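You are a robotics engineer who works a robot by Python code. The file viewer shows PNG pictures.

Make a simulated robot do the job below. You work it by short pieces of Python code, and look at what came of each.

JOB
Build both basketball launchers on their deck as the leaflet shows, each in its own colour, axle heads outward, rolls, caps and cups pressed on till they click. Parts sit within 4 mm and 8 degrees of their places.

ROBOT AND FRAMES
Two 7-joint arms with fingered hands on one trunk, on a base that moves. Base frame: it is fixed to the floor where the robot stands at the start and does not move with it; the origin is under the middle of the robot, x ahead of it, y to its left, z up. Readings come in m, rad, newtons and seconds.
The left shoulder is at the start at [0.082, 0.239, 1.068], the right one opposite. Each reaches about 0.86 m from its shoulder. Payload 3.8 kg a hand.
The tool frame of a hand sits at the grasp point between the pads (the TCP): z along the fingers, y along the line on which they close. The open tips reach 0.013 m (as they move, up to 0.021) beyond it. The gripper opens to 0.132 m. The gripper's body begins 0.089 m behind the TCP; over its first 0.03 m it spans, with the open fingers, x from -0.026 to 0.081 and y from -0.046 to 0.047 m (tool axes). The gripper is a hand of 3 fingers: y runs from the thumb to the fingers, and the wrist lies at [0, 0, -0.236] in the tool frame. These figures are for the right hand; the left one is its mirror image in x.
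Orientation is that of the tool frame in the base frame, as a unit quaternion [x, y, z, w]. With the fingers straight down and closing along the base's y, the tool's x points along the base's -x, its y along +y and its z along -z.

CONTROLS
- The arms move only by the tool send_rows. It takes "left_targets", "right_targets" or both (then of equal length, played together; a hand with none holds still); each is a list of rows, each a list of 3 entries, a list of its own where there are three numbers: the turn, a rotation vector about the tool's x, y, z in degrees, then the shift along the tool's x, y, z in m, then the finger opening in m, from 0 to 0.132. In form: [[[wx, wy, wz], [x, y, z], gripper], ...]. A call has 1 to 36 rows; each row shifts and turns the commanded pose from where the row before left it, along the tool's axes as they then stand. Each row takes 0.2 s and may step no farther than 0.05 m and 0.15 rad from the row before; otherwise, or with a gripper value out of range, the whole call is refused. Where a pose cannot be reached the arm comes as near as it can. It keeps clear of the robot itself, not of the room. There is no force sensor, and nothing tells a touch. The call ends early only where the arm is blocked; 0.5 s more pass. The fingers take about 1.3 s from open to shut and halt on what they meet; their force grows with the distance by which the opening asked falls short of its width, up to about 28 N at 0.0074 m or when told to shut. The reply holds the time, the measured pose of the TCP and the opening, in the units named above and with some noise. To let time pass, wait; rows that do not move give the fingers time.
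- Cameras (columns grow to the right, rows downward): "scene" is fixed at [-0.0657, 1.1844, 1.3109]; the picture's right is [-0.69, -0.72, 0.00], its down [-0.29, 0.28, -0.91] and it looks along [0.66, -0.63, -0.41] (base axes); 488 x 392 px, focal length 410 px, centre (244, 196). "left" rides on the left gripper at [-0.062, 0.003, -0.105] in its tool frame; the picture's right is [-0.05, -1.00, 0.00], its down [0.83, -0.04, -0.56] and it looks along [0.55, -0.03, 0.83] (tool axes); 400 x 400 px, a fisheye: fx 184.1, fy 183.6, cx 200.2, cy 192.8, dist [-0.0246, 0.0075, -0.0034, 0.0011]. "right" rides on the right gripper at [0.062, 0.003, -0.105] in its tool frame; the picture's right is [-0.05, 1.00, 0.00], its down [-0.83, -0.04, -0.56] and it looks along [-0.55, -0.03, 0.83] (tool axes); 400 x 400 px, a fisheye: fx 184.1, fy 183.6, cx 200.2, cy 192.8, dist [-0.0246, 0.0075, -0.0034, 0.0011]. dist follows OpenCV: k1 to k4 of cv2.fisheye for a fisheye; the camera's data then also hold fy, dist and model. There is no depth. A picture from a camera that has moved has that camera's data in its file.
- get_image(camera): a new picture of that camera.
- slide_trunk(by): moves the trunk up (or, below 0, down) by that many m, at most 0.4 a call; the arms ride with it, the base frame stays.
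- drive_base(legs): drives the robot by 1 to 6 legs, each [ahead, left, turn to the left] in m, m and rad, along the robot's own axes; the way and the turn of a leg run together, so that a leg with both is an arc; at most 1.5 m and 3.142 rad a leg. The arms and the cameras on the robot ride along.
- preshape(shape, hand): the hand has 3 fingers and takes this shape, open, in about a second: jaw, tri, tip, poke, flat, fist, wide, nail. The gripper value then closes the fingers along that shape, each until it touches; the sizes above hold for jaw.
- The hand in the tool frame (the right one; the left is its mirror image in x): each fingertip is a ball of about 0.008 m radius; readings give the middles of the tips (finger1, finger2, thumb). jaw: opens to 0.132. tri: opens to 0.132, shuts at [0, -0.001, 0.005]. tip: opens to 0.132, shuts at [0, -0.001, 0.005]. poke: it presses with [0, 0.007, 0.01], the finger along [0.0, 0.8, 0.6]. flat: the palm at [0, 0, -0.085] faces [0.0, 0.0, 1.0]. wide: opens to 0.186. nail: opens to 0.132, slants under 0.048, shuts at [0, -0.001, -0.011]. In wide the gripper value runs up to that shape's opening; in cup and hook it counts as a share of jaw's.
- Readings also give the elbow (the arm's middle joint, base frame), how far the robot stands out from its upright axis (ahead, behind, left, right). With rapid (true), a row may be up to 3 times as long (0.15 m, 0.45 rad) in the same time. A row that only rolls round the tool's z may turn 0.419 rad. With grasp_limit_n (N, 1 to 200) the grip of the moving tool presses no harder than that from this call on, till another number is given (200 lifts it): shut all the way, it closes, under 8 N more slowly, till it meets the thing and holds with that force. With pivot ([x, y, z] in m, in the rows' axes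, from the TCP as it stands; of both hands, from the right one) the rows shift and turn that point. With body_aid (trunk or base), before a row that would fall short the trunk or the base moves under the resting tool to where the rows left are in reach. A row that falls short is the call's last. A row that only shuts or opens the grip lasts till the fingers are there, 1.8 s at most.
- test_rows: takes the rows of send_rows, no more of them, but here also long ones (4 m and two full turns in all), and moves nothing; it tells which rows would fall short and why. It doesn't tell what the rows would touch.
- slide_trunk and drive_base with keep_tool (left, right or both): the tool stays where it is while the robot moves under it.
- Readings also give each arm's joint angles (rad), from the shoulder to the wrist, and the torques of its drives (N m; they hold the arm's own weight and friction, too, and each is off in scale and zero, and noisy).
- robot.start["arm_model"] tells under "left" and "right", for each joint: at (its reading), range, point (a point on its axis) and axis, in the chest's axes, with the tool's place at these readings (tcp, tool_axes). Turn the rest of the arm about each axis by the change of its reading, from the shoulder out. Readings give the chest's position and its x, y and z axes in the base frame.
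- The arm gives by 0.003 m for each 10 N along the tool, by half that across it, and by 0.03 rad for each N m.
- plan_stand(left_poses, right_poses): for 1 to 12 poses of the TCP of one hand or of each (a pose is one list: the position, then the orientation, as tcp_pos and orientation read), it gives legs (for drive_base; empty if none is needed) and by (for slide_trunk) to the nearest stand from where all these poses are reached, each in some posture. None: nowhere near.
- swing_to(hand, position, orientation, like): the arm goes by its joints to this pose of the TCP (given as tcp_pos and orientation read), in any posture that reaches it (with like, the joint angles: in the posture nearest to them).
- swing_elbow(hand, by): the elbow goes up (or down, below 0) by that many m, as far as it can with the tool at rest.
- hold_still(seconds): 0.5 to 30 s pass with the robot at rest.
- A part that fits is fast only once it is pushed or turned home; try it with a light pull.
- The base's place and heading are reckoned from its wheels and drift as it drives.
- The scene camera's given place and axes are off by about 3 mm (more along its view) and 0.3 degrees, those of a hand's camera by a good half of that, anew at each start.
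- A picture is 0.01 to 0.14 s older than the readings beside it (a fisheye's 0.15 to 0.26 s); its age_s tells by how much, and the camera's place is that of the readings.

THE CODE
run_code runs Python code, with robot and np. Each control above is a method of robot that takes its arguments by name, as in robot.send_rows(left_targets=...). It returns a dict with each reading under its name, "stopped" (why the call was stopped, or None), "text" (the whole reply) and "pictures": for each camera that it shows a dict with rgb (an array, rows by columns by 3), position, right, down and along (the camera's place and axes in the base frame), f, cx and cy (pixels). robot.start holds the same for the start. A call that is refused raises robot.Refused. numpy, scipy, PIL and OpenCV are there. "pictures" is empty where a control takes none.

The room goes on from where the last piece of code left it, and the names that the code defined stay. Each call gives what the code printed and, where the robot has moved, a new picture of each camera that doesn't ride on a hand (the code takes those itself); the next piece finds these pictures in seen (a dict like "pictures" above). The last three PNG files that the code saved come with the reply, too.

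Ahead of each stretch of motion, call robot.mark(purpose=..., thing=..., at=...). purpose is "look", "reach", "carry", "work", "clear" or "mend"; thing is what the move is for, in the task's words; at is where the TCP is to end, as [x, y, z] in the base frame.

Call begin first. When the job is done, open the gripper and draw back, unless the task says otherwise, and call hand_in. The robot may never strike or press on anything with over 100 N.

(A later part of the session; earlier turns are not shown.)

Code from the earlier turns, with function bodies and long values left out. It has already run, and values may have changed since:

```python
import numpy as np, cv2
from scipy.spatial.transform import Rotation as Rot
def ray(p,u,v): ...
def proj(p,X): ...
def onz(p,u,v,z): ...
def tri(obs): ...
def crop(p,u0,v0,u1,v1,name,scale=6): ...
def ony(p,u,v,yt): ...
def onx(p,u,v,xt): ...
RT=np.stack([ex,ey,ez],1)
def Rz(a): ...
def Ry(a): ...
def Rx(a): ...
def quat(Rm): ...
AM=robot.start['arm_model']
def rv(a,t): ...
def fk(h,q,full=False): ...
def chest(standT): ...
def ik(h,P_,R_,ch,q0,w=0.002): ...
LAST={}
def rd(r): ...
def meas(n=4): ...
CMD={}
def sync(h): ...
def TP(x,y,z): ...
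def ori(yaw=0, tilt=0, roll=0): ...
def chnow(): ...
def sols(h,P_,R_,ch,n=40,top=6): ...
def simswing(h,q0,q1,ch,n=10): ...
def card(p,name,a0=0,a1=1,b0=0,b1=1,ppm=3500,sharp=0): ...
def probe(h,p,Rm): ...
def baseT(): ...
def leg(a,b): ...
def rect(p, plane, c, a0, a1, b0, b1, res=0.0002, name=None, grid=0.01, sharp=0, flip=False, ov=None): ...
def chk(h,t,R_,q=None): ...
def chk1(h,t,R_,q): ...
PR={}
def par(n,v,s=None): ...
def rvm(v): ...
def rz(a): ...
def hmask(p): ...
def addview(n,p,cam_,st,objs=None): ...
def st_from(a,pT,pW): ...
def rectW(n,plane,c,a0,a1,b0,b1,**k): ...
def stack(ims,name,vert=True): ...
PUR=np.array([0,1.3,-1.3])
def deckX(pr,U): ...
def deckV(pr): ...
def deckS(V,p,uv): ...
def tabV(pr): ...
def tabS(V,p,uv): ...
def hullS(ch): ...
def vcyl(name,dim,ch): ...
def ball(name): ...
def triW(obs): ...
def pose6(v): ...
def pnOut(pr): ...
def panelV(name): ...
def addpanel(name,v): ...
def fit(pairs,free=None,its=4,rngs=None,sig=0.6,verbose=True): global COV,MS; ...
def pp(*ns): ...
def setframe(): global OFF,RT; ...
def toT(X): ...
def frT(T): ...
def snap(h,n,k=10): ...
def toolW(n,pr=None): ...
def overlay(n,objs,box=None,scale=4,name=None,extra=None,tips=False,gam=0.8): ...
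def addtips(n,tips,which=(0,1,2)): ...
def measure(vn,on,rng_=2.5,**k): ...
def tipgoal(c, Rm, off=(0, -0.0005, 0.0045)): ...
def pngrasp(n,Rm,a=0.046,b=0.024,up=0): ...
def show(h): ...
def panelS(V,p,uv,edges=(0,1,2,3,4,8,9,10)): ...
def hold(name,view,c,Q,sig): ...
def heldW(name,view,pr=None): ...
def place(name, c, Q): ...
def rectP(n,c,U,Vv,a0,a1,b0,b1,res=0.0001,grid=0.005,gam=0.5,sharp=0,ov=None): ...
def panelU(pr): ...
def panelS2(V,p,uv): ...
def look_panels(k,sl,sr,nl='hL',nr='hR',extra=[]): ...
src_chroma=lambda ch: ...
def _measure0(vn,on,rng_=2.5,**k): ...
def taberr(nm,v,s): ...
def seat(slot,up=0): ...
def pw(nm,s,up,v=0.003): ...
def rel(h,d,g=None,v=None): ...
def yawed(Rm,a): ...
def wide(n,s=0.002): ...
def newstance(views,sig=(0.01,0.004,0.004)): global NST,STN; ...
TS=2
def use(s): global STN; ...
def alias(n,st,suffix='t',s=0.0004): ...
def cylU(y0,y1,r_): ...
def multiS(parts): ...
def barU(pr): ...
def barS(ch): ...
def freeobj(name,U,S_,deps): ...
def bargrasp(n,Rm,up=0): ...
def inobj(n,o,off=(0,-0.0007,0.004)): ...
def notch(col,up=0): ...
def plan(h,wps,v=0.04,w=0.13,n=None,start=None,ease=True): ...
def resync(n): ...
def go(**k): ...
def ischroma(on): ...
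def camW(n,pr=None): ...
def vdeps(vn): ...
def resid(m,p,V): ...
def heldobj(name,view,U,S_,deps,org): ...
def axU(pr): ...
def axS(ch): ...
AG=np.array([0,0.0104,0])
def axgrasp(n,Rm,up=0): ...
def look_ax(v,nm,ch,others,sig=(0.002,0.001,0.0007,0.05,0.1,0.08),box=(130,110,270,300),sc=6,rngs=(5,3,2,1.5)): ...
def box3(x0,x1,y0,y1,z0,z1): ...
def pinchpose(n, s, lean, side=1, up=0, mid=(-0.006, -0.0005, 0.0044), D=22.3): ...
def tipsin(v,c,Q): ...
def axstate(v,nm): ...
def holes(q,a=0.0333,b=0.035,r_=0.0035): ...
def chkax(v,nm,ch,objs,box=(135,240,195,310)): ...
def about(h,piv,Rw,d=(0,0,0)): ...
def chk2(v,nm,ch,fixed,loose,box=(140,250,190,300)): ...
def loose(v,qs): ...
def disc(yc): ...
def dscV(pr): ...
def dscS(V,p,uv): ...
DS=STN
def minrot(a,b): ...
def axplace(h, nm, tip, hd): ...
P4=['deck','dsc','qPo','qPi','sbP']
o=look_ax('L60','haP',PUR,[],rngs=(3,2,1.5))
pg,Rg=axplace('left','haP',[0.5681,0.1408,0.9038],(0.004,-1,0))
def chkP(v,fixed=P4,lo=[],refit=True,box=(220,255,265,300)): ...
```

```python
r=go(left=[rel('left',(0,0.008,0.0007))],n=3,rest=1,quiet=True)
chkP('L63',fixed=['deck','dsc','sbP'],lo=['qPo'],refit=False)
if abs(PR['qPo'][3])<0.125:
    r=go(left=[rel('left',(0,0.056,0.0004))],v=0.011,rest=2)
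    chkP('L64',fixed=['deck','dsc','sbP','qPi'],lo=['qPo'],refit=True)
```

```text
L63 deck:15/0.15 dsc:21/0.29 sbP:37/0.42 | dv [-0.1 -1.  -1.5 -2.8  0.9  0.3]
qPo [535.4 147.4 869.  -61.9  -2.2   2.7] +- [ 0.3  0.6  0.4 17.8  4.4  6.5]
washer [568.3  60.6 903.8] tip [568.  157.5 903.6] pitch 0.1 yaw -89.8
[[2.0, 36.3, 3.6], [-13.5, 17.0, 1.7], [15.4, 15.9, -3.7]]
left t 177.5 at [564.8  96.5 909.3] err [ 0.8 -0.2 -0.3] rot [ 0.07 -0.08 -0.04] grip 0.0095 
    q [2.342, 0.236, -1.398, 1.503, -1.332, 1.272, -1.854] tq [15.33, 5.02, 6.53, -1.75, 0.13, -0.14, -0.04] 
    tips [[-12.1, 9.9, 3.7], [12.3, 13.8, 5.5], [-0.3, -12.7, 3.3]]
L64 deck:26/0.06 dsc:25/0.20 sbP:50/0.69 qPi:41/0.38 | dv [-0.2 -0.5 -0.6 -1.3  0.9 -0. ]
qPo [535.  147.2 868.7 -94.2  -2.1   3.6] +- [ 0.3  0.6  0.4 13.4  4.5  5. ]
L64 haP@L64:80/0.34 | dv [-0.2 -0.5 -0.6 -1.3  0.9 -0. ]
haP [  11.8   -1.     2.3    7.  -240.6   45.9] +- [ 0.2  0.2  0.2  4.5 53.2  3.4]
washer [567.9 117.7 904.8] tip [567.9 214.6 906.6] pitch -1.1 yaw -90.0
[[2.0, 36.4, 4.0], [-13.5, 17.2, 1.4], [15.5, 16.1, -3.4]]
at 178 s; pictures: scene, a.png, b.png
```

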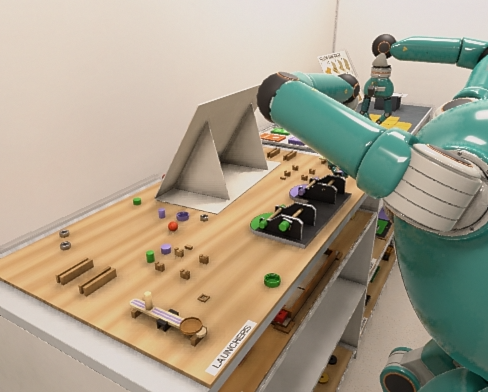

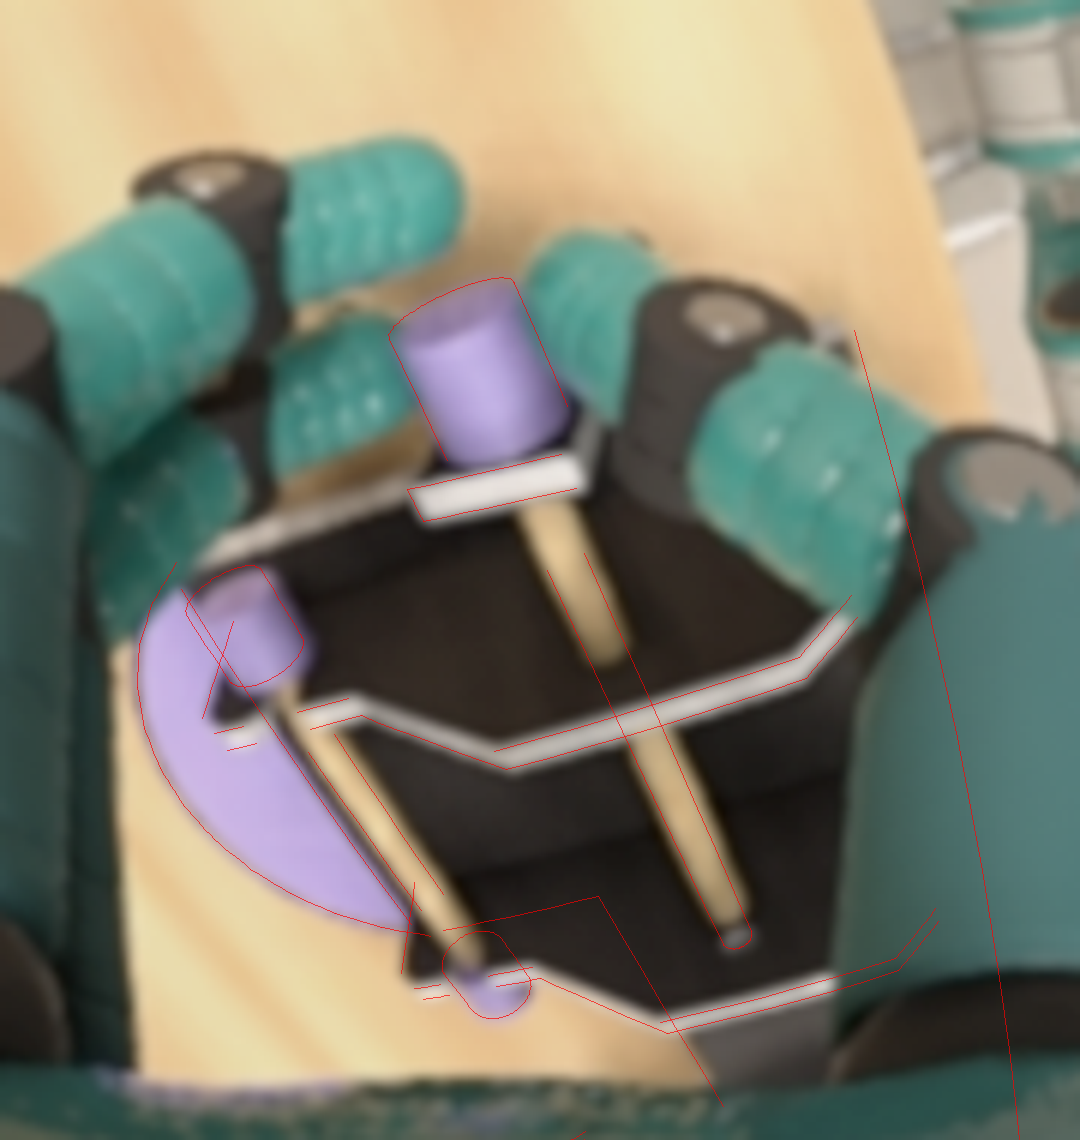

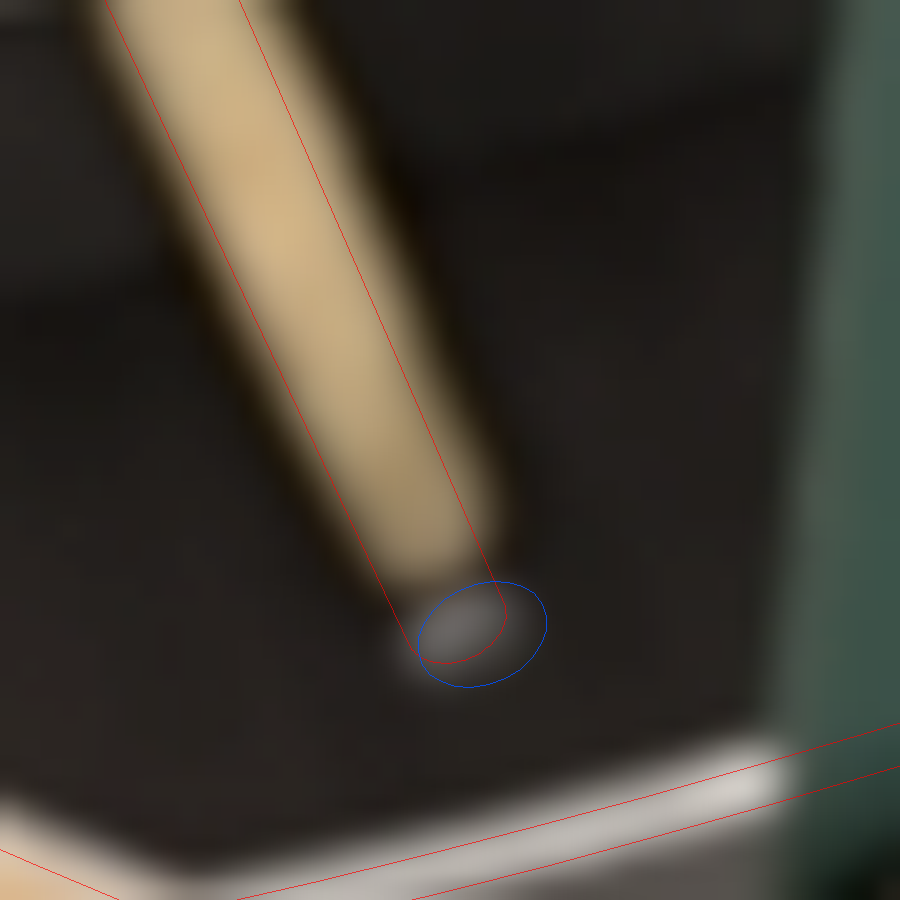

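```python
PR['haP'][3]=0.066
o=look_ax('L64','haP',PUR,[],rngs=(1.5,1.2,1.2),sig=(0.0003,0.0003,0.0003,0.05,0.1,0.08));c0,Q,tip=axstate('L64','haP')
loose('L64',['qPi'])
overlay('L64',['qPo','qPi',o],(220,255,265,300),20,'b.png',extra=holes('qPi'))
print(holes('qPo')[1].mean(0),holes('qPi')[1].mean(0))
```

```text
L64 haP@L64:78/0.54 | dv [-0.2 -0.5 -0.6 -1.3  0.9 -0. ]
haP [  11.8   -0.9    2.4   65.7 -189.2   38.9] +- [ 0.2  0.2  0.2  4.8 50.9  4. ]
washer [568.  117.6 904.1] tip [568.1 214.4 900.1] pitch 2.4 yaw -90.0
[[1.5, 36.5, 2.6], [-13.5, 16.9, 0.4], [15.7, 16.0, -3.0]]
qPi [535.  222.6 868.5  14.7  -0.7   2.8] +- [ 0.4  0.6  0.5 18.3  4.5  6.9]
[0.5684 0.1487 0.9038] [0.5685 0.2202 0.9035]
at 178 s; pictures: a.png, b.png
```

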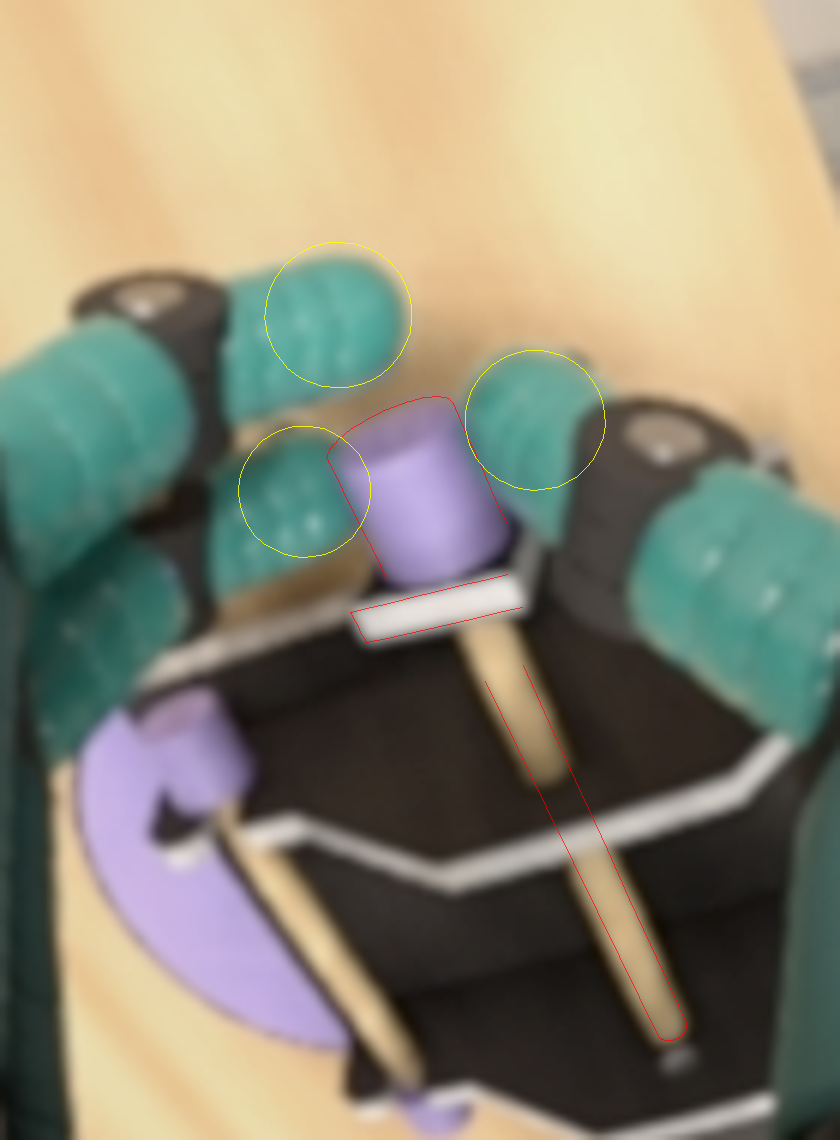

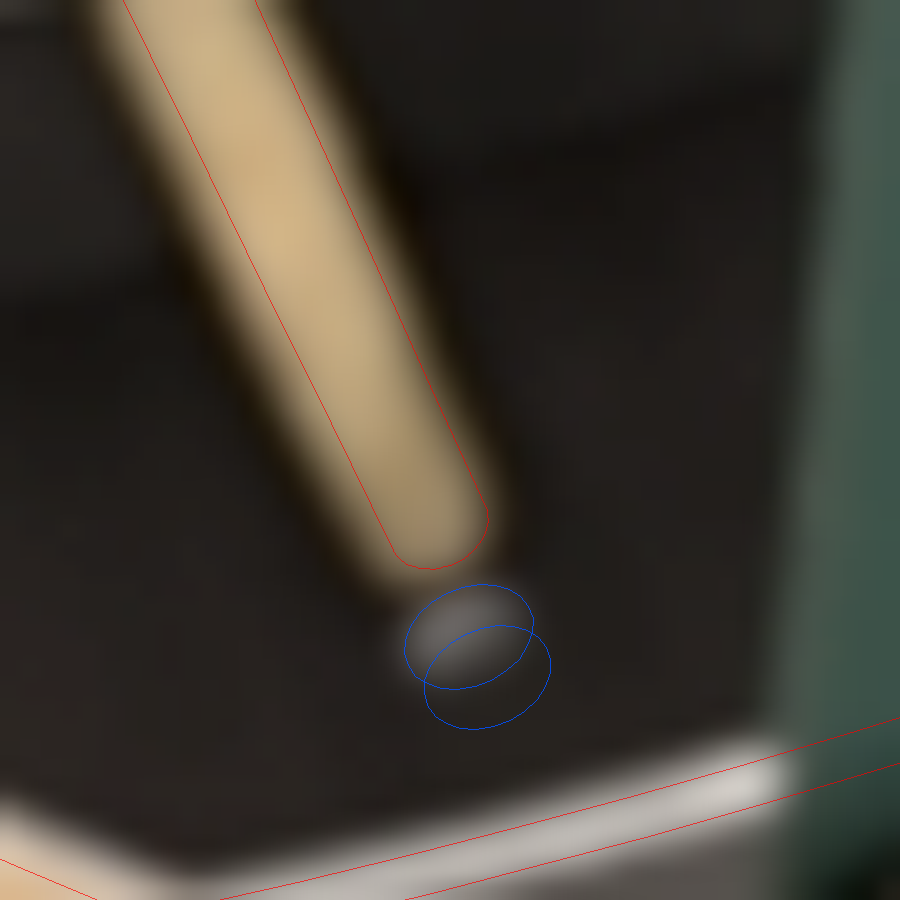

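```python
resync('L64')
w=about('left',np.array([0.5684,0.1507,0.903]),Rx(2.4),(-0.0001,0.002,0.0))
r=go(left=[w],n=3,rest=2)
chkP('L65',fixed=['deck','dsc','sbP','qPi'],lo=['qPo'],refit=False)
```

```text
resync left [563.6  97.  909.1] d [-0.4  0.2 -0.5] [ 0.03  0.01 -0.04]
left t 178.6 at [564.3  99.1 907.7] err [0.8 0.3 0.8] rot [-0.14  0.02  0.15] grip 0.0095 
    q [2.353, 0.211, -1.405, 1.466, -1.314, 1.307, -1.866] tq [14.83, 5.45, 6.35, -1.48, 0.06, -0.22, 0.01] 
    tips [[-12.1, 9.9, 3.7], [12.3, 13.8, 5.5], [-0.3, -12.7, 3.3]]
L65 deck:26/0.11 dsc:23/0.18 sbP:51/0.62 qPi:42/0.27 | dv [ 0.3 -0.5 -0.3 -1.   0.4 -0.7]
qPo [ 534.9  147.2  868.6 -100.    -2.1    3. ] +- [ 0.3  0.6  0.4 13.8  4.4  5.2]
washer [568.2 118.8 903.1] tip [568.2 215.7 902.9] pitch 0.1 yaw -90.0
[[1.5, 36.5, 2.6], [-13.5, 16.9, 0.4], [15.7, 16.0, -3.0]]
at 179 s; pictures: scene, a.png, b.png
```

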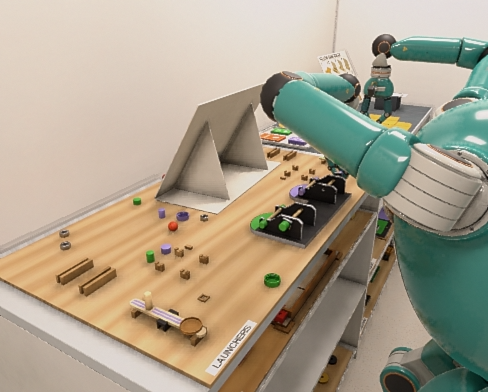

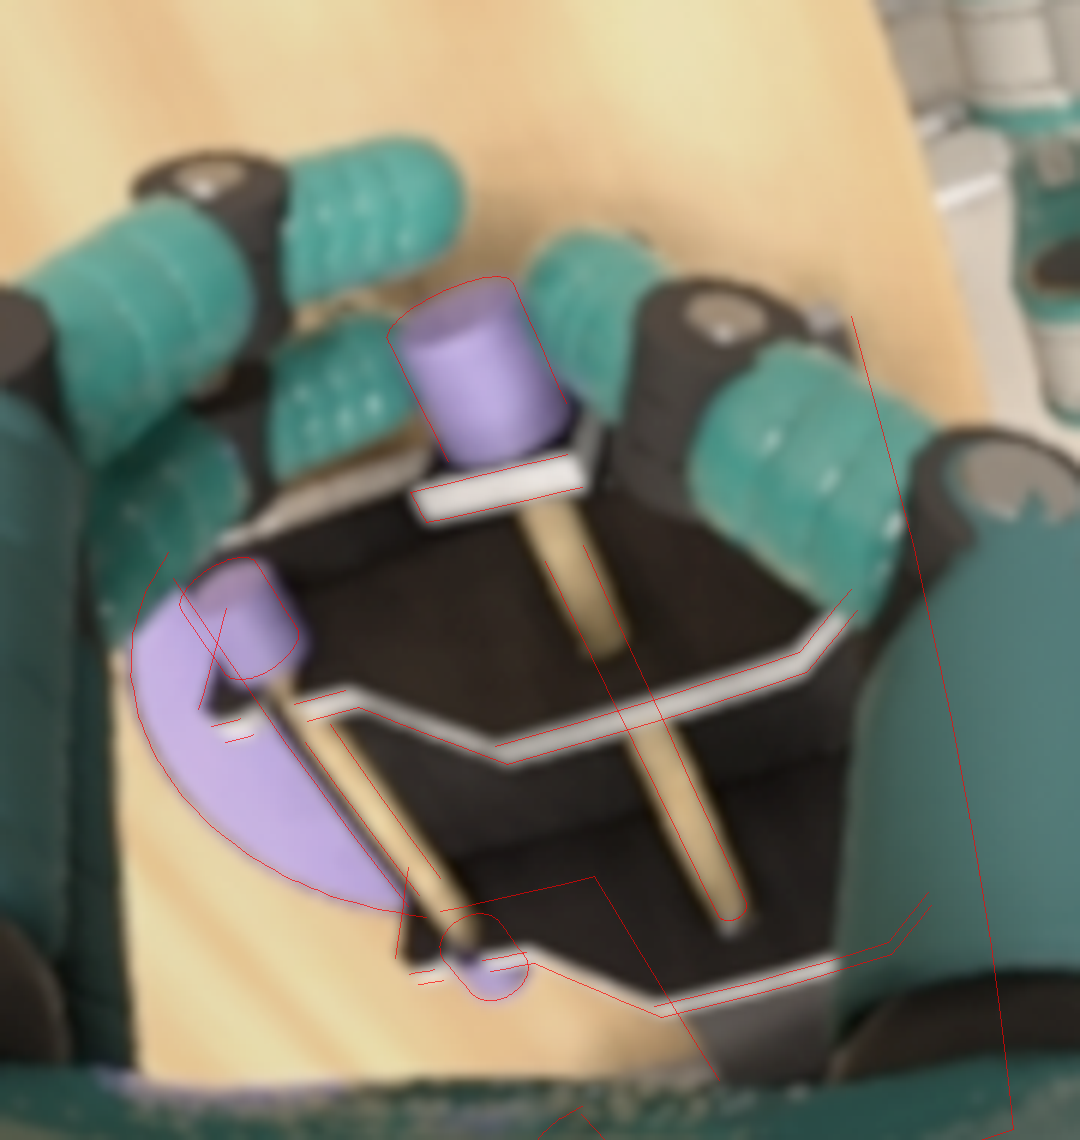

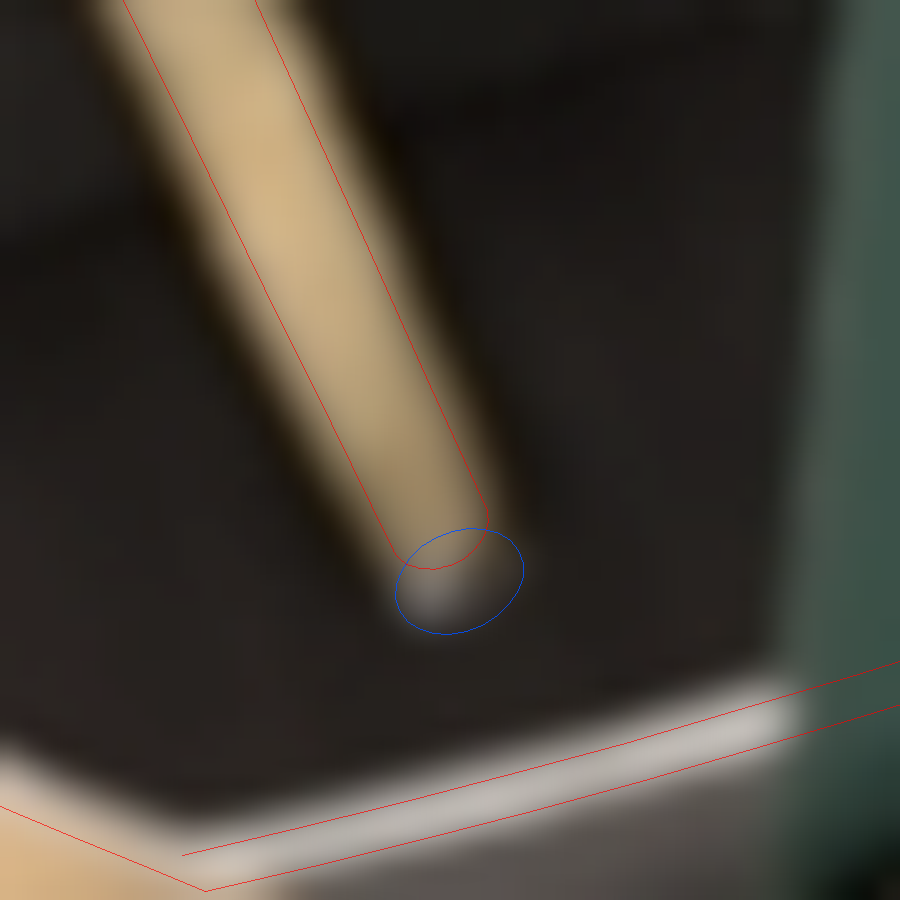

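```python
resync('L65')
r=go(left=[rel('left',(0.0004,0.001,0.0003)),rel('left',(0.0004,0.0095,0.0003))],n=4,rest=2)
chkP('L66',fixed=['deck','dsc'],lo=['qPo','qPi'],refit=False)
```

```text
resync left [563.8  98.  907.2] d [ 0.3 -0.7  0.4] [-0.12  0.08  0.06]
left t 179.9 at [564.8 108.4 909. ] err [0.5 0.9 1.5] rot [ 0.09 -0.02  0.01] grip 0.0095 
    q [2.346, 0.244, -1.405, 1.511, -1.318, 1.304, -1.855] tq [15.24, 5.22, 6.34, -1.77, 0.05, -0.12, -0.03] 
    tips [[-12.1, 9.9, 3.7], [12.3, 13.8, 5.5], [-0.3, -12.7, 3.3]]
L66 deck:31/0.05 dsc:21/0.31 | dv [-0.  -0.7 -0.6 -1.4  0.3 -0.7]
qPo [ 535.   147.1  868.6 -111.8   -1.    -3.1] +- [ 0.3  0.6  0.4 13.2  4.4  4.9]
qPi [535.5 222.8 868.9 -40.8  -0.4   1.9] +- [ 0.3  0.6  0.4 19.   4.5  6.8]
washer [568.6 128.4 903.6] tip [568.6 225.3 903.5] pitch 0.1 yaw -90.0
[[1.5, 36.5, 2.6], [-13.5, 16.9, 0.4], [15.7, 16.0, -3.0]]
at 180 s; pictures: scene, a.png, b.png
```

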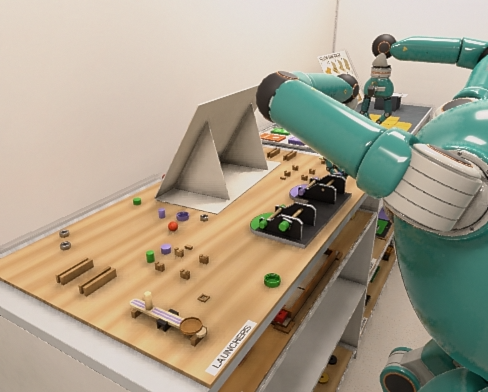

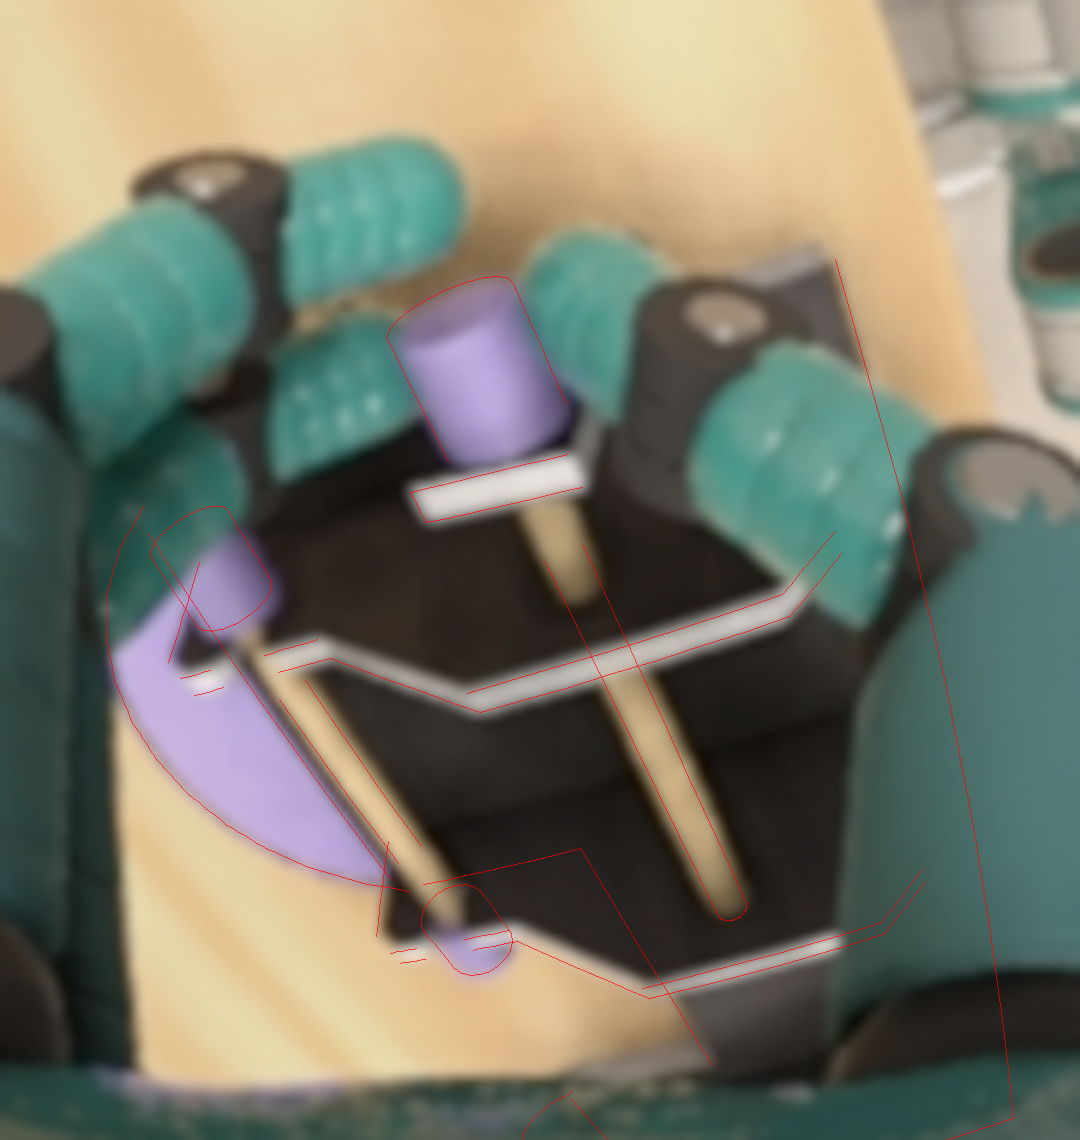

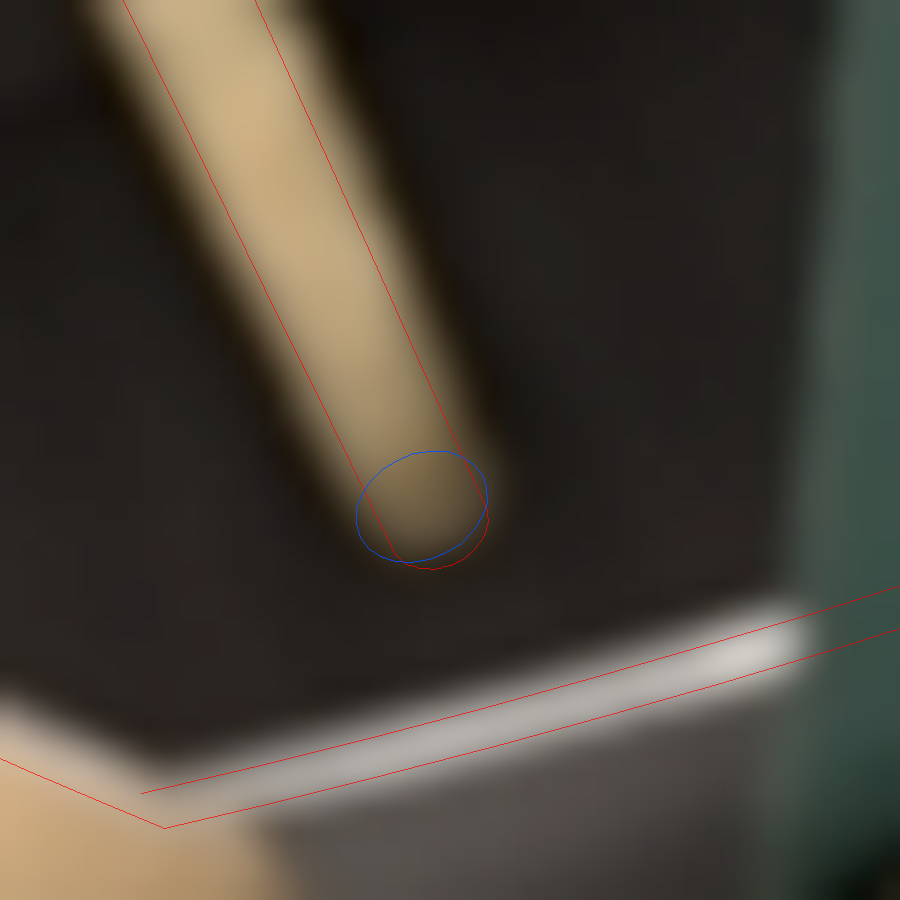

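```python
r=go(left=[rel('left',(0,0.007,0.0))],n=3,rest=2)
chkP('L67',fixed=['deck','dsc'],lo=['qPo','qPi'],refit=False,box=(220,245,265,290))
```

```text
left t 181.0 at [565.  114.9 908.3] err [0.8 0.4 0.8] rot [ 0.09 -0.02  0.01] grip 0.0095 
    q [2.34, 0.264, -1.405, 1.538, -1.321, 1.302, -1.848] tq [15.09, 5.01, 6.58, -2.03, 0.06, -0.14, -0.01] 
    tips [[-12.1, 9.9, 3.7], [12.3, 13.8, 5.5], [-0.3, -12.7, 3.3]]
L67 deck:33/0.06 dsc:19/0.43 | dv [-0.3 -0.6 -0.8 -1.4  0.8 -0.4]
qPo [ 535.   147.2  868.6 -108.6   -1.2   -0.2] +- [ 0.3  0.6  0.4 13.   4.7  5.4]
qPi [535.7 223.  869.1 -41.1   0.    2.7] +- [ 0.3  0.6  0.4 18.2  4.5  6.7]
washer [568.6 135.1 903.5] tip [568.6 232.  903.4] pitch 0.1 yaw -90.0
[[1.5, 36.5, 2.6], [-13.5, 16.9, 0.4], [15.7, 16.0, -3.0]]
at 181 s; pictures: scene, a.png, b.png
```

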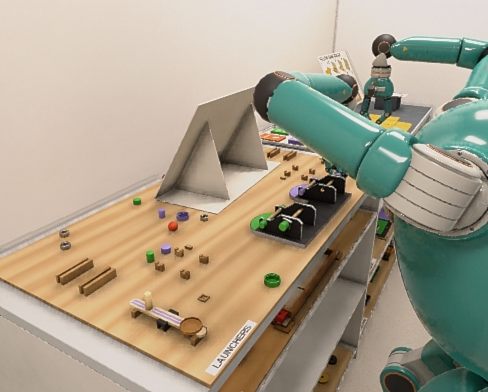

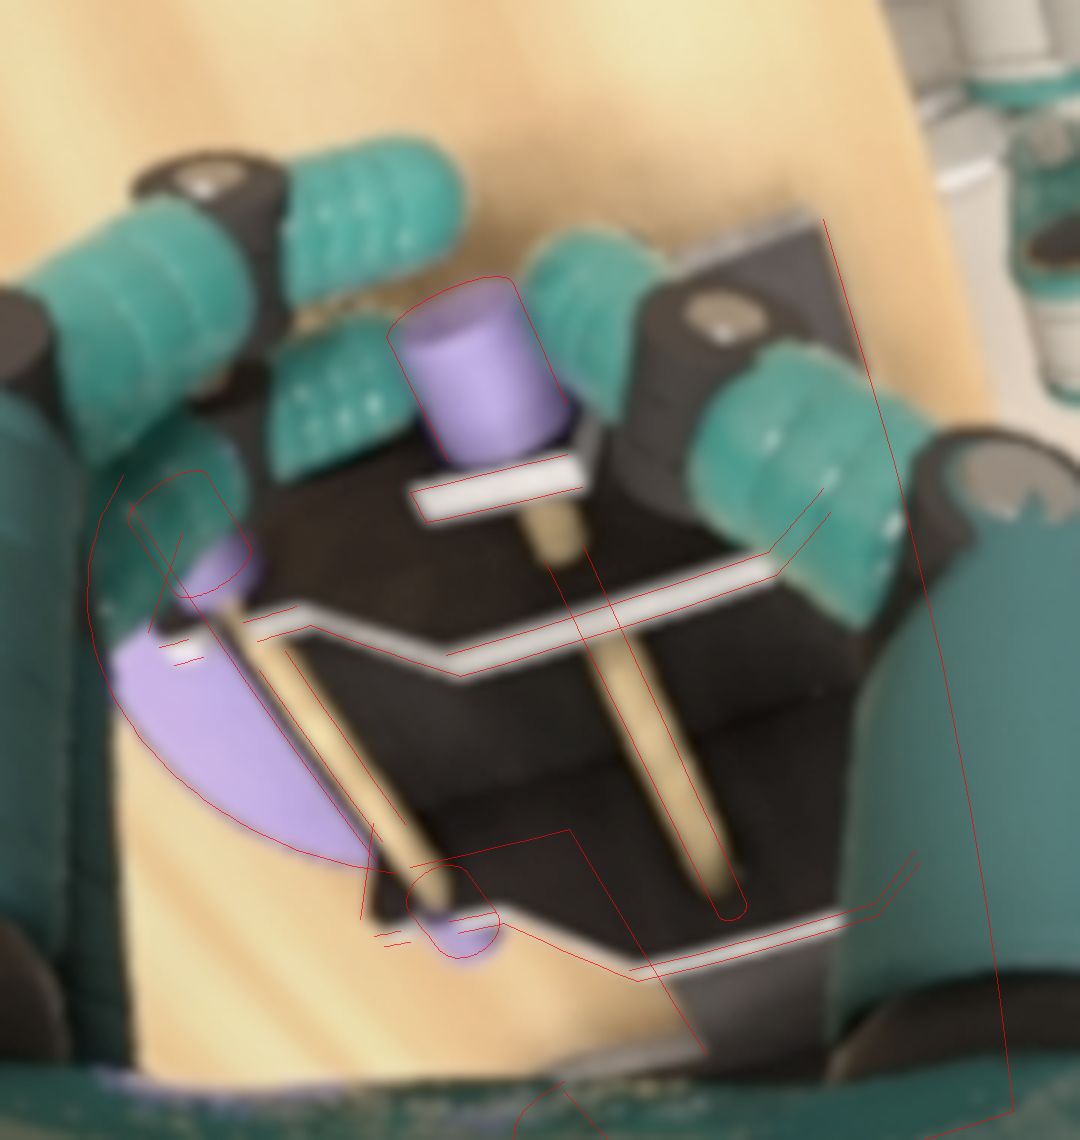

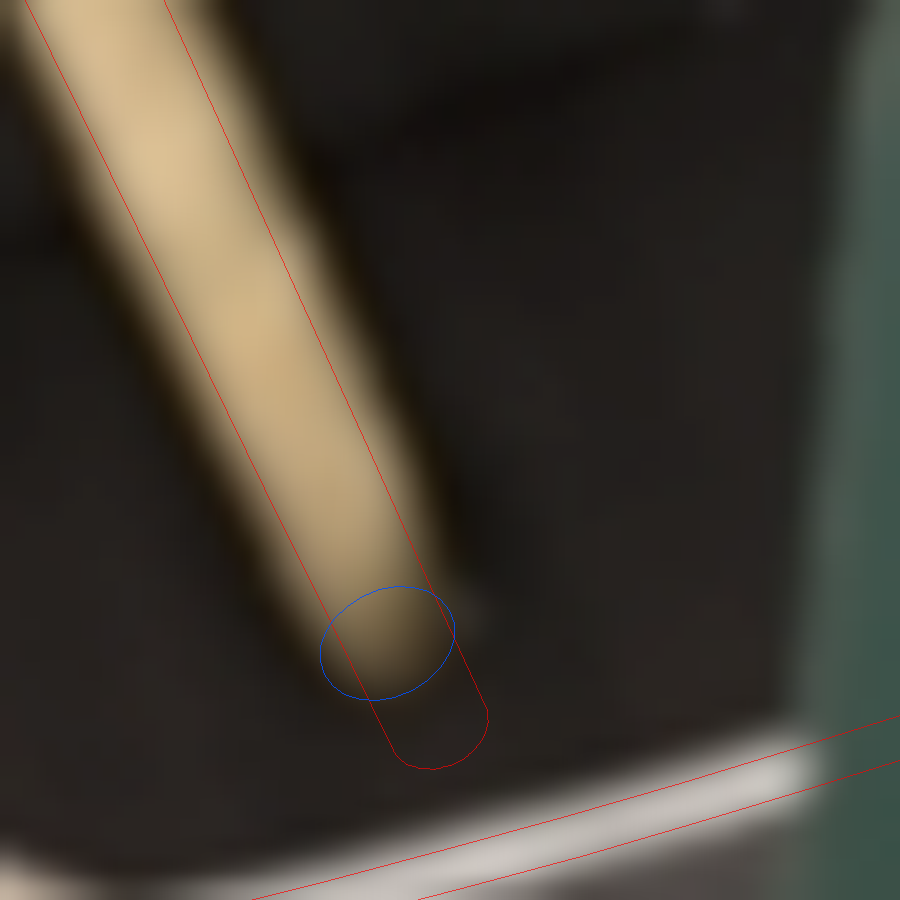

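```python
def rollR(h,u,w,beta=27,D=25.5):
    u=np.array(u,float);w=np.array(w,float);b=np.radians(beta);d=np.radians(D)
    z=-np.sin(b)*u+np.cos(b)*w;e=np.cos(b)*u+np.sin(b)*w
    if h=='right': p=np.cross(z,e);x=np.cos(d)*e-np.sin(d)*p
    else: p=np.cross(e,z);x=-np.cos(d)*e+np.sin(d)*p
    y=np.sin(d)*e+np.cos(d)*p
    return RT@np.stack([x,y,z],1)
MID={'right':(-0.006,-0.0003,0.0046),'left':(0.0061,-0.0003,0.0042)}
def fdir(a): return np.array([np.cos(np.radians(a)),np.sin(np.radians(a)),0])
def rollgrasp(h,n,a,back=0,up=0,s=0.0125):
    Rm=rollR(h,(0,0,1),fdir(a));return tipgoal(np.r_[PR[n],PR['zt'][0]+s+up]-back*fdir(a),Rm,MID[h]),Rm
use(DS)
W0=[rel('left',(0,0.008,0))]
Rpl=rollR('left',(0,1,0),(0,0,-1));ppl=tipgoal([0.5683,0.262,0.9035],Rpl,MID['left'])
print('place P',probe('left',ppl,Rpl))
Rpr=rollR('right',(0,-1,0),(0,0,-1));ppr=tipgoal([0.5683,0.318,0.9035],Rpr,MID['right'])
use(TS)
for a in(-10,5,20):
    pg,Rg=rollgrasp('left','rollP',a);print(a,probe('left',pg,Rg))
```

```text
place P left hand would fall short: row 1 (row 1: joint 7 at its end (1 is at the shoulder); short by 0.083 m and 1.693 rad; another posture of the arm reaches the last pose; with body_aid the robot looks for a place from which the rows are in reach)
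-10 every row is in reach
5 every row is in reach
20 every row is in reach
at 181 s; pictures: scene
```

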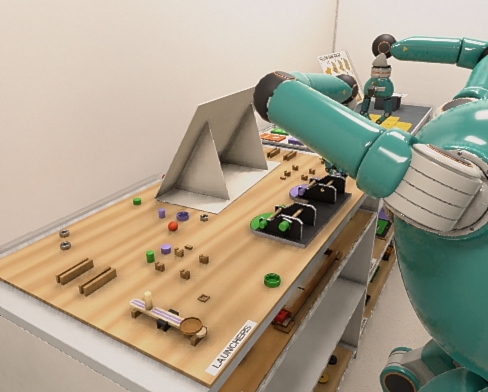

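```python
from scipy.spatial.transform import Slerp
def simchain(h,poses,q=None,start=None,n=6):
    q=np.array(LAST[h+'_joint angles']) if q is None else q;p0,R0_=start or CMD[h][:2];ch=chnow()
    for p1,R1 in poses:
        sl=Slerp([0,1],Rot.from_matrix(np.array([R0_,R1])));worst=0
        for s in np.linspace(0,1,n+1)[1:]:
            q,e,a,el=ik(h,p0+(p1-p0)*s,sl(s).as_matrix(),ch,q,w=0.003);worst=max(worst,e+np.radians(a)*0.2)
        print(h,np.round(toT(p1),3),'q',np.round(q,2),'worst %.4f'%worst,'elbow',np.round(el,2),'turn %.0f'%np.degrees(Rot.from_matrix(R0_.T@R1).magnitude()));p0,R0_=p1,R1
    return q
print(AM['left']['range'])
simchain('left',[rollgrasp('left','rollP',5),(ppl,Rpl),(TP(0.568,0.48,0.91),ori(90))])
gR=np.degrees(np.arctan2(0.6415-0.085,0.768-0.29));print(gR)
for a in(49,70,90):
    simchain('right',[(TP(0.563,0.10,0.908),ori(270)),rollgrasp('right','rollG',a),(TP(0.6,0.42,0.96),ori(150)),(ppr,Rpr)])
```

```text
[[-1.15192, 2.96706], [-0.40143, 2.56563], [-2.56563, 2.56563], [0.03491, 2.51327], [-2.86234, 2.86234], [-2.00713, 2.00713], [-3.00197, 3.00197]]
left [0.875 0.48  0.879] q [ 1.79  1.08 -1.49  1.99 -2.83  1.33 -0.26] worst 0.0001 elbow [0.57 0.73 1.07] turn 108
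left [0.57  0.263 0.905] q [ 1.62  0.69 -0.81  2.21 -1.71  1.54  1.31] worst 0.0000 elbow [0.6  0.64 0.99] turn 117
left [0.568 0.48  0.91 ] q [ 1.61  1.15 -0.72  2.37 -1.38  1.86  1.61] worst 0.0000 elbow [0.55 0.76 1.06] turn 38
49.33940612924133
right [0.563 0.1   0.908] q [ 1.82  1.52 -1.05  2.42 -1.31  1.57 -1.8 ] worst 0.0000 elbow [ 0.47 -0.18  1.14] turn 1
right [0.765 0.642 0.879] q [ 1.78  0.12 -1.21  1.33 -2.76  0.84 -1.01] worst 0.0001 elbow [0.59 0.19 0.98] turn 65
right [0.6  0.42 0.96] q [ 1.99  0.3  -0.87  1.64 -1.61  2.01  0.69] worst 0.0001 elbow [0.61 0.15 1.07] turn 117
right [0.571 0.305 0.905] q [ 1.39  0.73 -0.53  2.32 -1.67  1.73  1.22] worst 0.0000 elbow [ 0.56 -0.05  0.94] turn 44
right [0.563 0.1   0.908] q [ 1.82  1.52 -1.05  2.42 -1.31  1.57 -1.8 ] worst 0.0000 elbow [ 0.47 -0.18  1.14] turn 1
right [0.765 0.641 0.879] q [ 1.77  0.2  -1.16  1.22 -2.12  0.53 -1.78] worst 0.0001 elbow [0.6  0.16 0.98] turn 63
right [0.6  0.42 0.96] q [ 1.99  0.3  -0.87  1.64 -1.61  2.01  0.69] worst 0.0001 elbow [0.61 0.15 1.07] turn 134
right [0.571 0.305 0.905] q [ 1.39  0.73 -0.53  2.32 -1.67  1.73  1.22] worst 0.0000 elbow [ 0.56 -0.05  0.94] turn 44
right [0.563 0.1   0.908] q [ 1.82  1.52 -1.05  2.42 -1.31  1.57 -1.8 ] worst 0.0000 elbow [ 0.47 -0.18  1.14] turn 1
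right [0.766 0.64  0.879] q [ 1.74  0.08 -0.88  0.85 -1.42  0.79 -2.87] worst 0.0002 elbow [0.58 0.19 0.97] turn 67
right [0.6  0.42 0.96] q [ 1.99  0.3  -0.87  1.64 -1.61  2.01  0.69] worst 0.0002 elbow [0.61 0.15 1.07] turn 151
right [0.571 0.305 0.905] q [ 1.39  0.73 -0.53  2.32 -1.67  1.73  1.22] worst 0.0000 elbow [ 0.56 -0.05  0.94] turn 44
at 181 s; pictures: none, as the robot has not moved
```

```python
print(LAST['trunk travel left (down, up)'],chnow()[0])
use(DS)
r=go(left=[rel('left',(0,0.008,0))],n=3,rest=0,grip={'left':0.018},quiet=True)
robot.mark(purpose='clear',thing='purple axle',at=(CMD['left'][0]+RT@[0,-0.016,0.11]).tolist())
r=go(left=[rel('left',(0,-0.016,0.004),0.024)],n=2,rest=2)
snap('left','L68');fit([('L68',x) for x in('deck','dsc')],free=lambda n:n=='v_L68',its=3,rngs=[3,2,1.5]);loose('L68',['qPo','qPi'])
par('sxP',[0.5685,0.143,0.903,0,-0.2,np.pi],[0.001,0.005,0.0007,0.005,0.2,0.005]);freeobj('sxP',axU,axS(PUR),['ax','cb'])
fit([('L68','sxP')],free=lambda n:n=='sxP',its=5,rngs=[5,4,3,2,1.5]);pp('sxP')
overlay('L68',P4+['sxP'],(120,130,300,320),6,'a.png')
```

```text
[-0.376, 0.106] [0.1512 0.3883 1.0728]
left t 183.8 at [564.6 107.9 912.2] err [0.4 1.4 0.7] rot [0.2  0.03 0.01] grip 0.0224 
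    q [2.349, 0.243, -1.396, 1.504, -1.314, 1.314, -1.859] tq [15.66, 5.16, 6.41, -1.62, -0.03, -0.27, 0.01] 
    tips [[-11.9, 20.0, 5.6], [12.5, 21.1, 4.5], [0.6, -20.9, 4.0]]
L68 deck:33/0.09 dsc:24/0.27 | dv [ 0.2 -0.3 -0.5 -0.7  0.2 -1.1]
qPo [534.6 147.2 868.4 -14.5  -2.3   2.4] +- [ 0.3  0.6  0.4 12.2  4.6  4.8]
qPi [535.6 223.  869.1  34.    0.9   1.3] +- [ 0.3  0.6  0.4 16.3  4.5  6.5]
L68 sxP:83/0.61 | dv [ 0.2 -0.3 -0.5 -0.7  0.2 -1.1]
sxP [ 567.8  143.2  903.2   -3.9 -259.7 3140.2] +- [ 0.2  0.4  0.6  4.2 59.9  3.4]
at 184 s; pictures: scene, a.png
```

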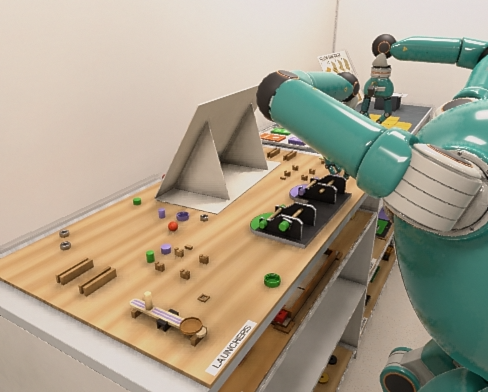

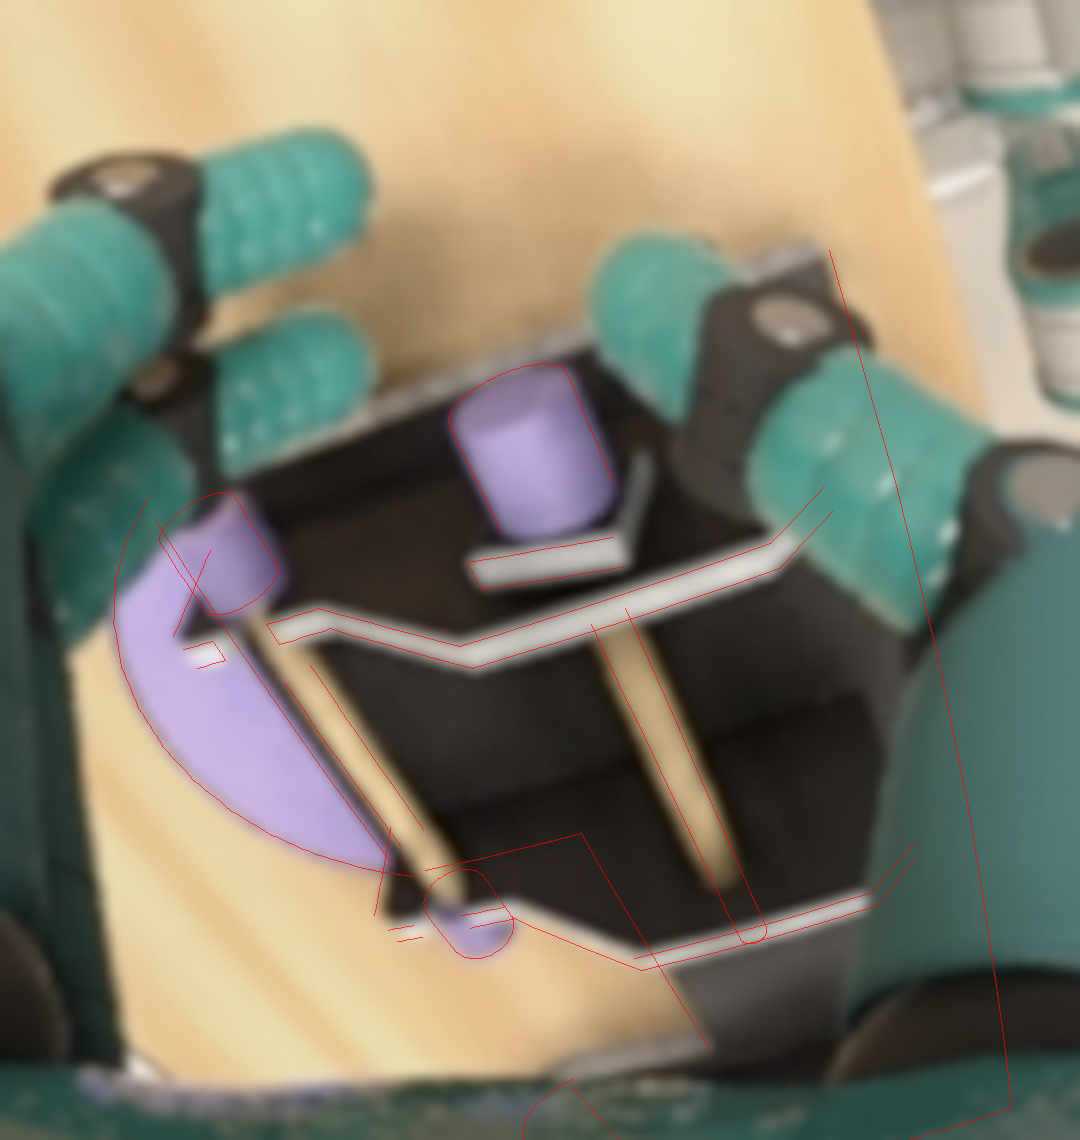

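```python
r=rd(robot.slide_trunk(by=0.10));print(r['stopped'],LAST['trunk travel left (down, up)'],LAST['chest position'],LAST['chest axes'])
for h in('left','right'):
    g=CMD[h][2];sync(h);CMD[h][2]=g;show(h)
use(TS)
simchain('left',[rollgrasp('left','rollP',0),(ppl,Rpl),(TP(0.568,0.48,0.91),ori(90))])
for a in(55,70):
    simchain('right',[(TP(0.563,0.10,0.908),ori(270)),rollgrasp('right','rollG',a),(TP(0.6,0.42,0.96),ori(150)),(ppr,Rpr)])
```

```text
None [-0.476, 0.006] [0.101, 0.3732, 1.1799] [[0.9505, 0.2724, -0.1494], [-0.2755, 0.9613, 0.0001], [0.1437, 0.041, 0.9888]]
left t 185.6 at [ 565.3  107.7 1011.7] err [0. 0. 0.] rot [0. 0. 0.] grip 0.0224 
    q [1.941, 0.127, -1.302, 1.311, -1.395, 1.393, -2.032] tq [15.76, 5.6, 6.26, -0.79, 0.0, -0.07, 0.02] 
    tips [[-11.9, 20.0, 5.6], [12.5, 21.1, 4.5], [0.6, -20.9, 4.0]]
right t 185.6 at [ 560.7 -171.4 1081.6] err [0. 0. 0.] rot [0. 0. 0.] grip 0.0003 
    q [0.988, 1.939, -0.717, 1.799, -1.204, 1.62, -2.882] tq [7.32, 10.33, 5.19, -1.99, 0.24, -0.13, -0.06] 
    tips [[12.5, 5.0, 4.6], [-12.5, 4.9, 5.6], [0.0, -4.2, 2.8]]
left [0.875 0.48  0.879] q [ 1.95  0.46 -2.57  1.58 -2.86  0.88  0.7 ] worst 0.0096 elbow [0.56 0.56 1.26] turn 104
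left [0.57  0.263 0.905] q [ 2.    0.68 -1.97  2.   -1.46  0.43  1.15] worst 0.0001 elbow [0.55 0.61 1.3 ] turn 119
left [0.568 0.48  0.91 ] q [ 2.2   0.96 -2.26  2.19 -1.39  0.76  1.38] worst 0.0000 elbow [0.5  0.68 1.36] turn 38
right [0.563 0.1   0.908] q [ 1.09  1.18 -0.95  2.22 -1.72  1.6  -1.91] worst 0.0000 elbow [ 0.44 -0.17  1.14] turn 1
right [0.765 0.641 0.879] q [ 1.26 -0.16 -1.02  0.79 -2.57  0.4  -1.68] worst 0.0001 elbow [0.49 0.22 1.03] turn 64
right [0.6  0.42 0.96] q [ 1.39  0.1  -0.82  1.5  -2.03  2.01  0.39] worst 0.0002 elbow [0.54 0.15 1.08] turn 122
right [0.571 0.305 0.905] q [ 0.75  0.42 -0.5   2.09 -2.08  1.81  0.76] worst 0.0000 elbow [ 0.44 -0.01  0.95] turn 44
right [0.563 0.1   0.908] q [ 1.09  1.18 -0.95  2.22 -1.72  1.6  -1.91] worst 0.0000 elbow [ 0.44 -0.17  1.14] turn 1
right [0.765 0.641 0.879] q [ 1.29 -0.23 -0.73  0.53 -1.74  0.5  -2.86] worst 0.0006 elbow [0.49 0.23 1.04] turn 63
right [0.6  0.42 0.96] q [ 1.39  0.1  -0.82  1.5  -2.03  2.01  0.39] worst 0.0003 elbow [0.54 0.15 1.08] turn 134
right [0.571 0.305 0.905] q [ 0.75  0.42 -0.5   2.09 -2.08  1.81  0.76] worst 0.0000 elbow [ 0.44 -0.01  0.95] turn 44
at 186 s; pictures: scene
```

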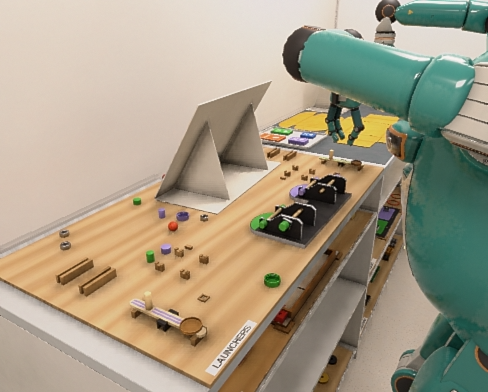

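```python
use(TS)
def rollgrasp(h,n,a,back=0,up=0,s=0.0125,beta=27):
    Rm=rollR(h,(0,0,1),fdir(a),beta);return tipgoal(np.r_[PR[n],PR['zt'][0]+s+up]-back*fdir(a),Rm,MID[h]),Rm
for b in(27,33):
    for a in(-30,-15,0,15):
        print(b,a,probe('left',*rollgrasp('left','rollP',a,beta=b))[:150])
        simchain('left',[rollgrasp('left','rollP',a,beta=b)])
```

```text
27 -30 every row is in reach
left [0.874 0.481 0.879] q [ 0.94  0.91 -0.99  1.51 -2.56  0.35 -1.35] worst 0.0001 elbow [0.46 0.76 1.05] turn 81
27 -15 every row is in reach
left [0.875 0.48  0.879] q [ 0.65  0.52 -0.42  1.58 -2.86  0.77 -1.57] worst 0.0034 elbow [0.42 0.68 0.94] turn 92
27 0 every row is in reach
left [0.875 0.48  0.879] q [ 1.95  0.46 -2.57  1.58 -2.86  0.88  0.7 ] worst 0.0096 elbow [0.56 0.56 1.26] turn 104
27 15 every row is in reach
left [0.876 0.479 0.879] q [ 1.49  0.67 -1.75  1.51 -2.86  1.24  0.01] worst 0.0002 elbow [0.55 0.65 1.14] turn 116
33 -30 every row is in reach
left [0.875 0.48  0.879] q [ 1.06  0.95 -1.13  1.5  -2.39  0.41 -1.38] worst 0.0001 elbow [0.48 0.76 1.08] turn 77
33 -15 every row is in reach
left [0.875 0.48  0.879] q [ 1.06  0.89 -1.13  1.59 -2.8   0.71 -0.87] worst 0.0001 elbow [0.48 0.74 1.07] turn 89
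33 0 every row is in reach
left [0.876 0.48  0.879] q [ 1.4   0.84 -1.6   1.59 -2.86  0.95 -0.28] worst 0.0007 elbow [0.53 0.7  1.14] turn 102
33 15 every row is in reach
left [0.877 0.48  0.879] q [ 1.3   0.69 -1.4   1.5  -2.86  1.26 -0.3 ] worst 0.0001 elbow [0.54 0.67 1.1 ] turn 115
at 186 s; pictures: scene
```

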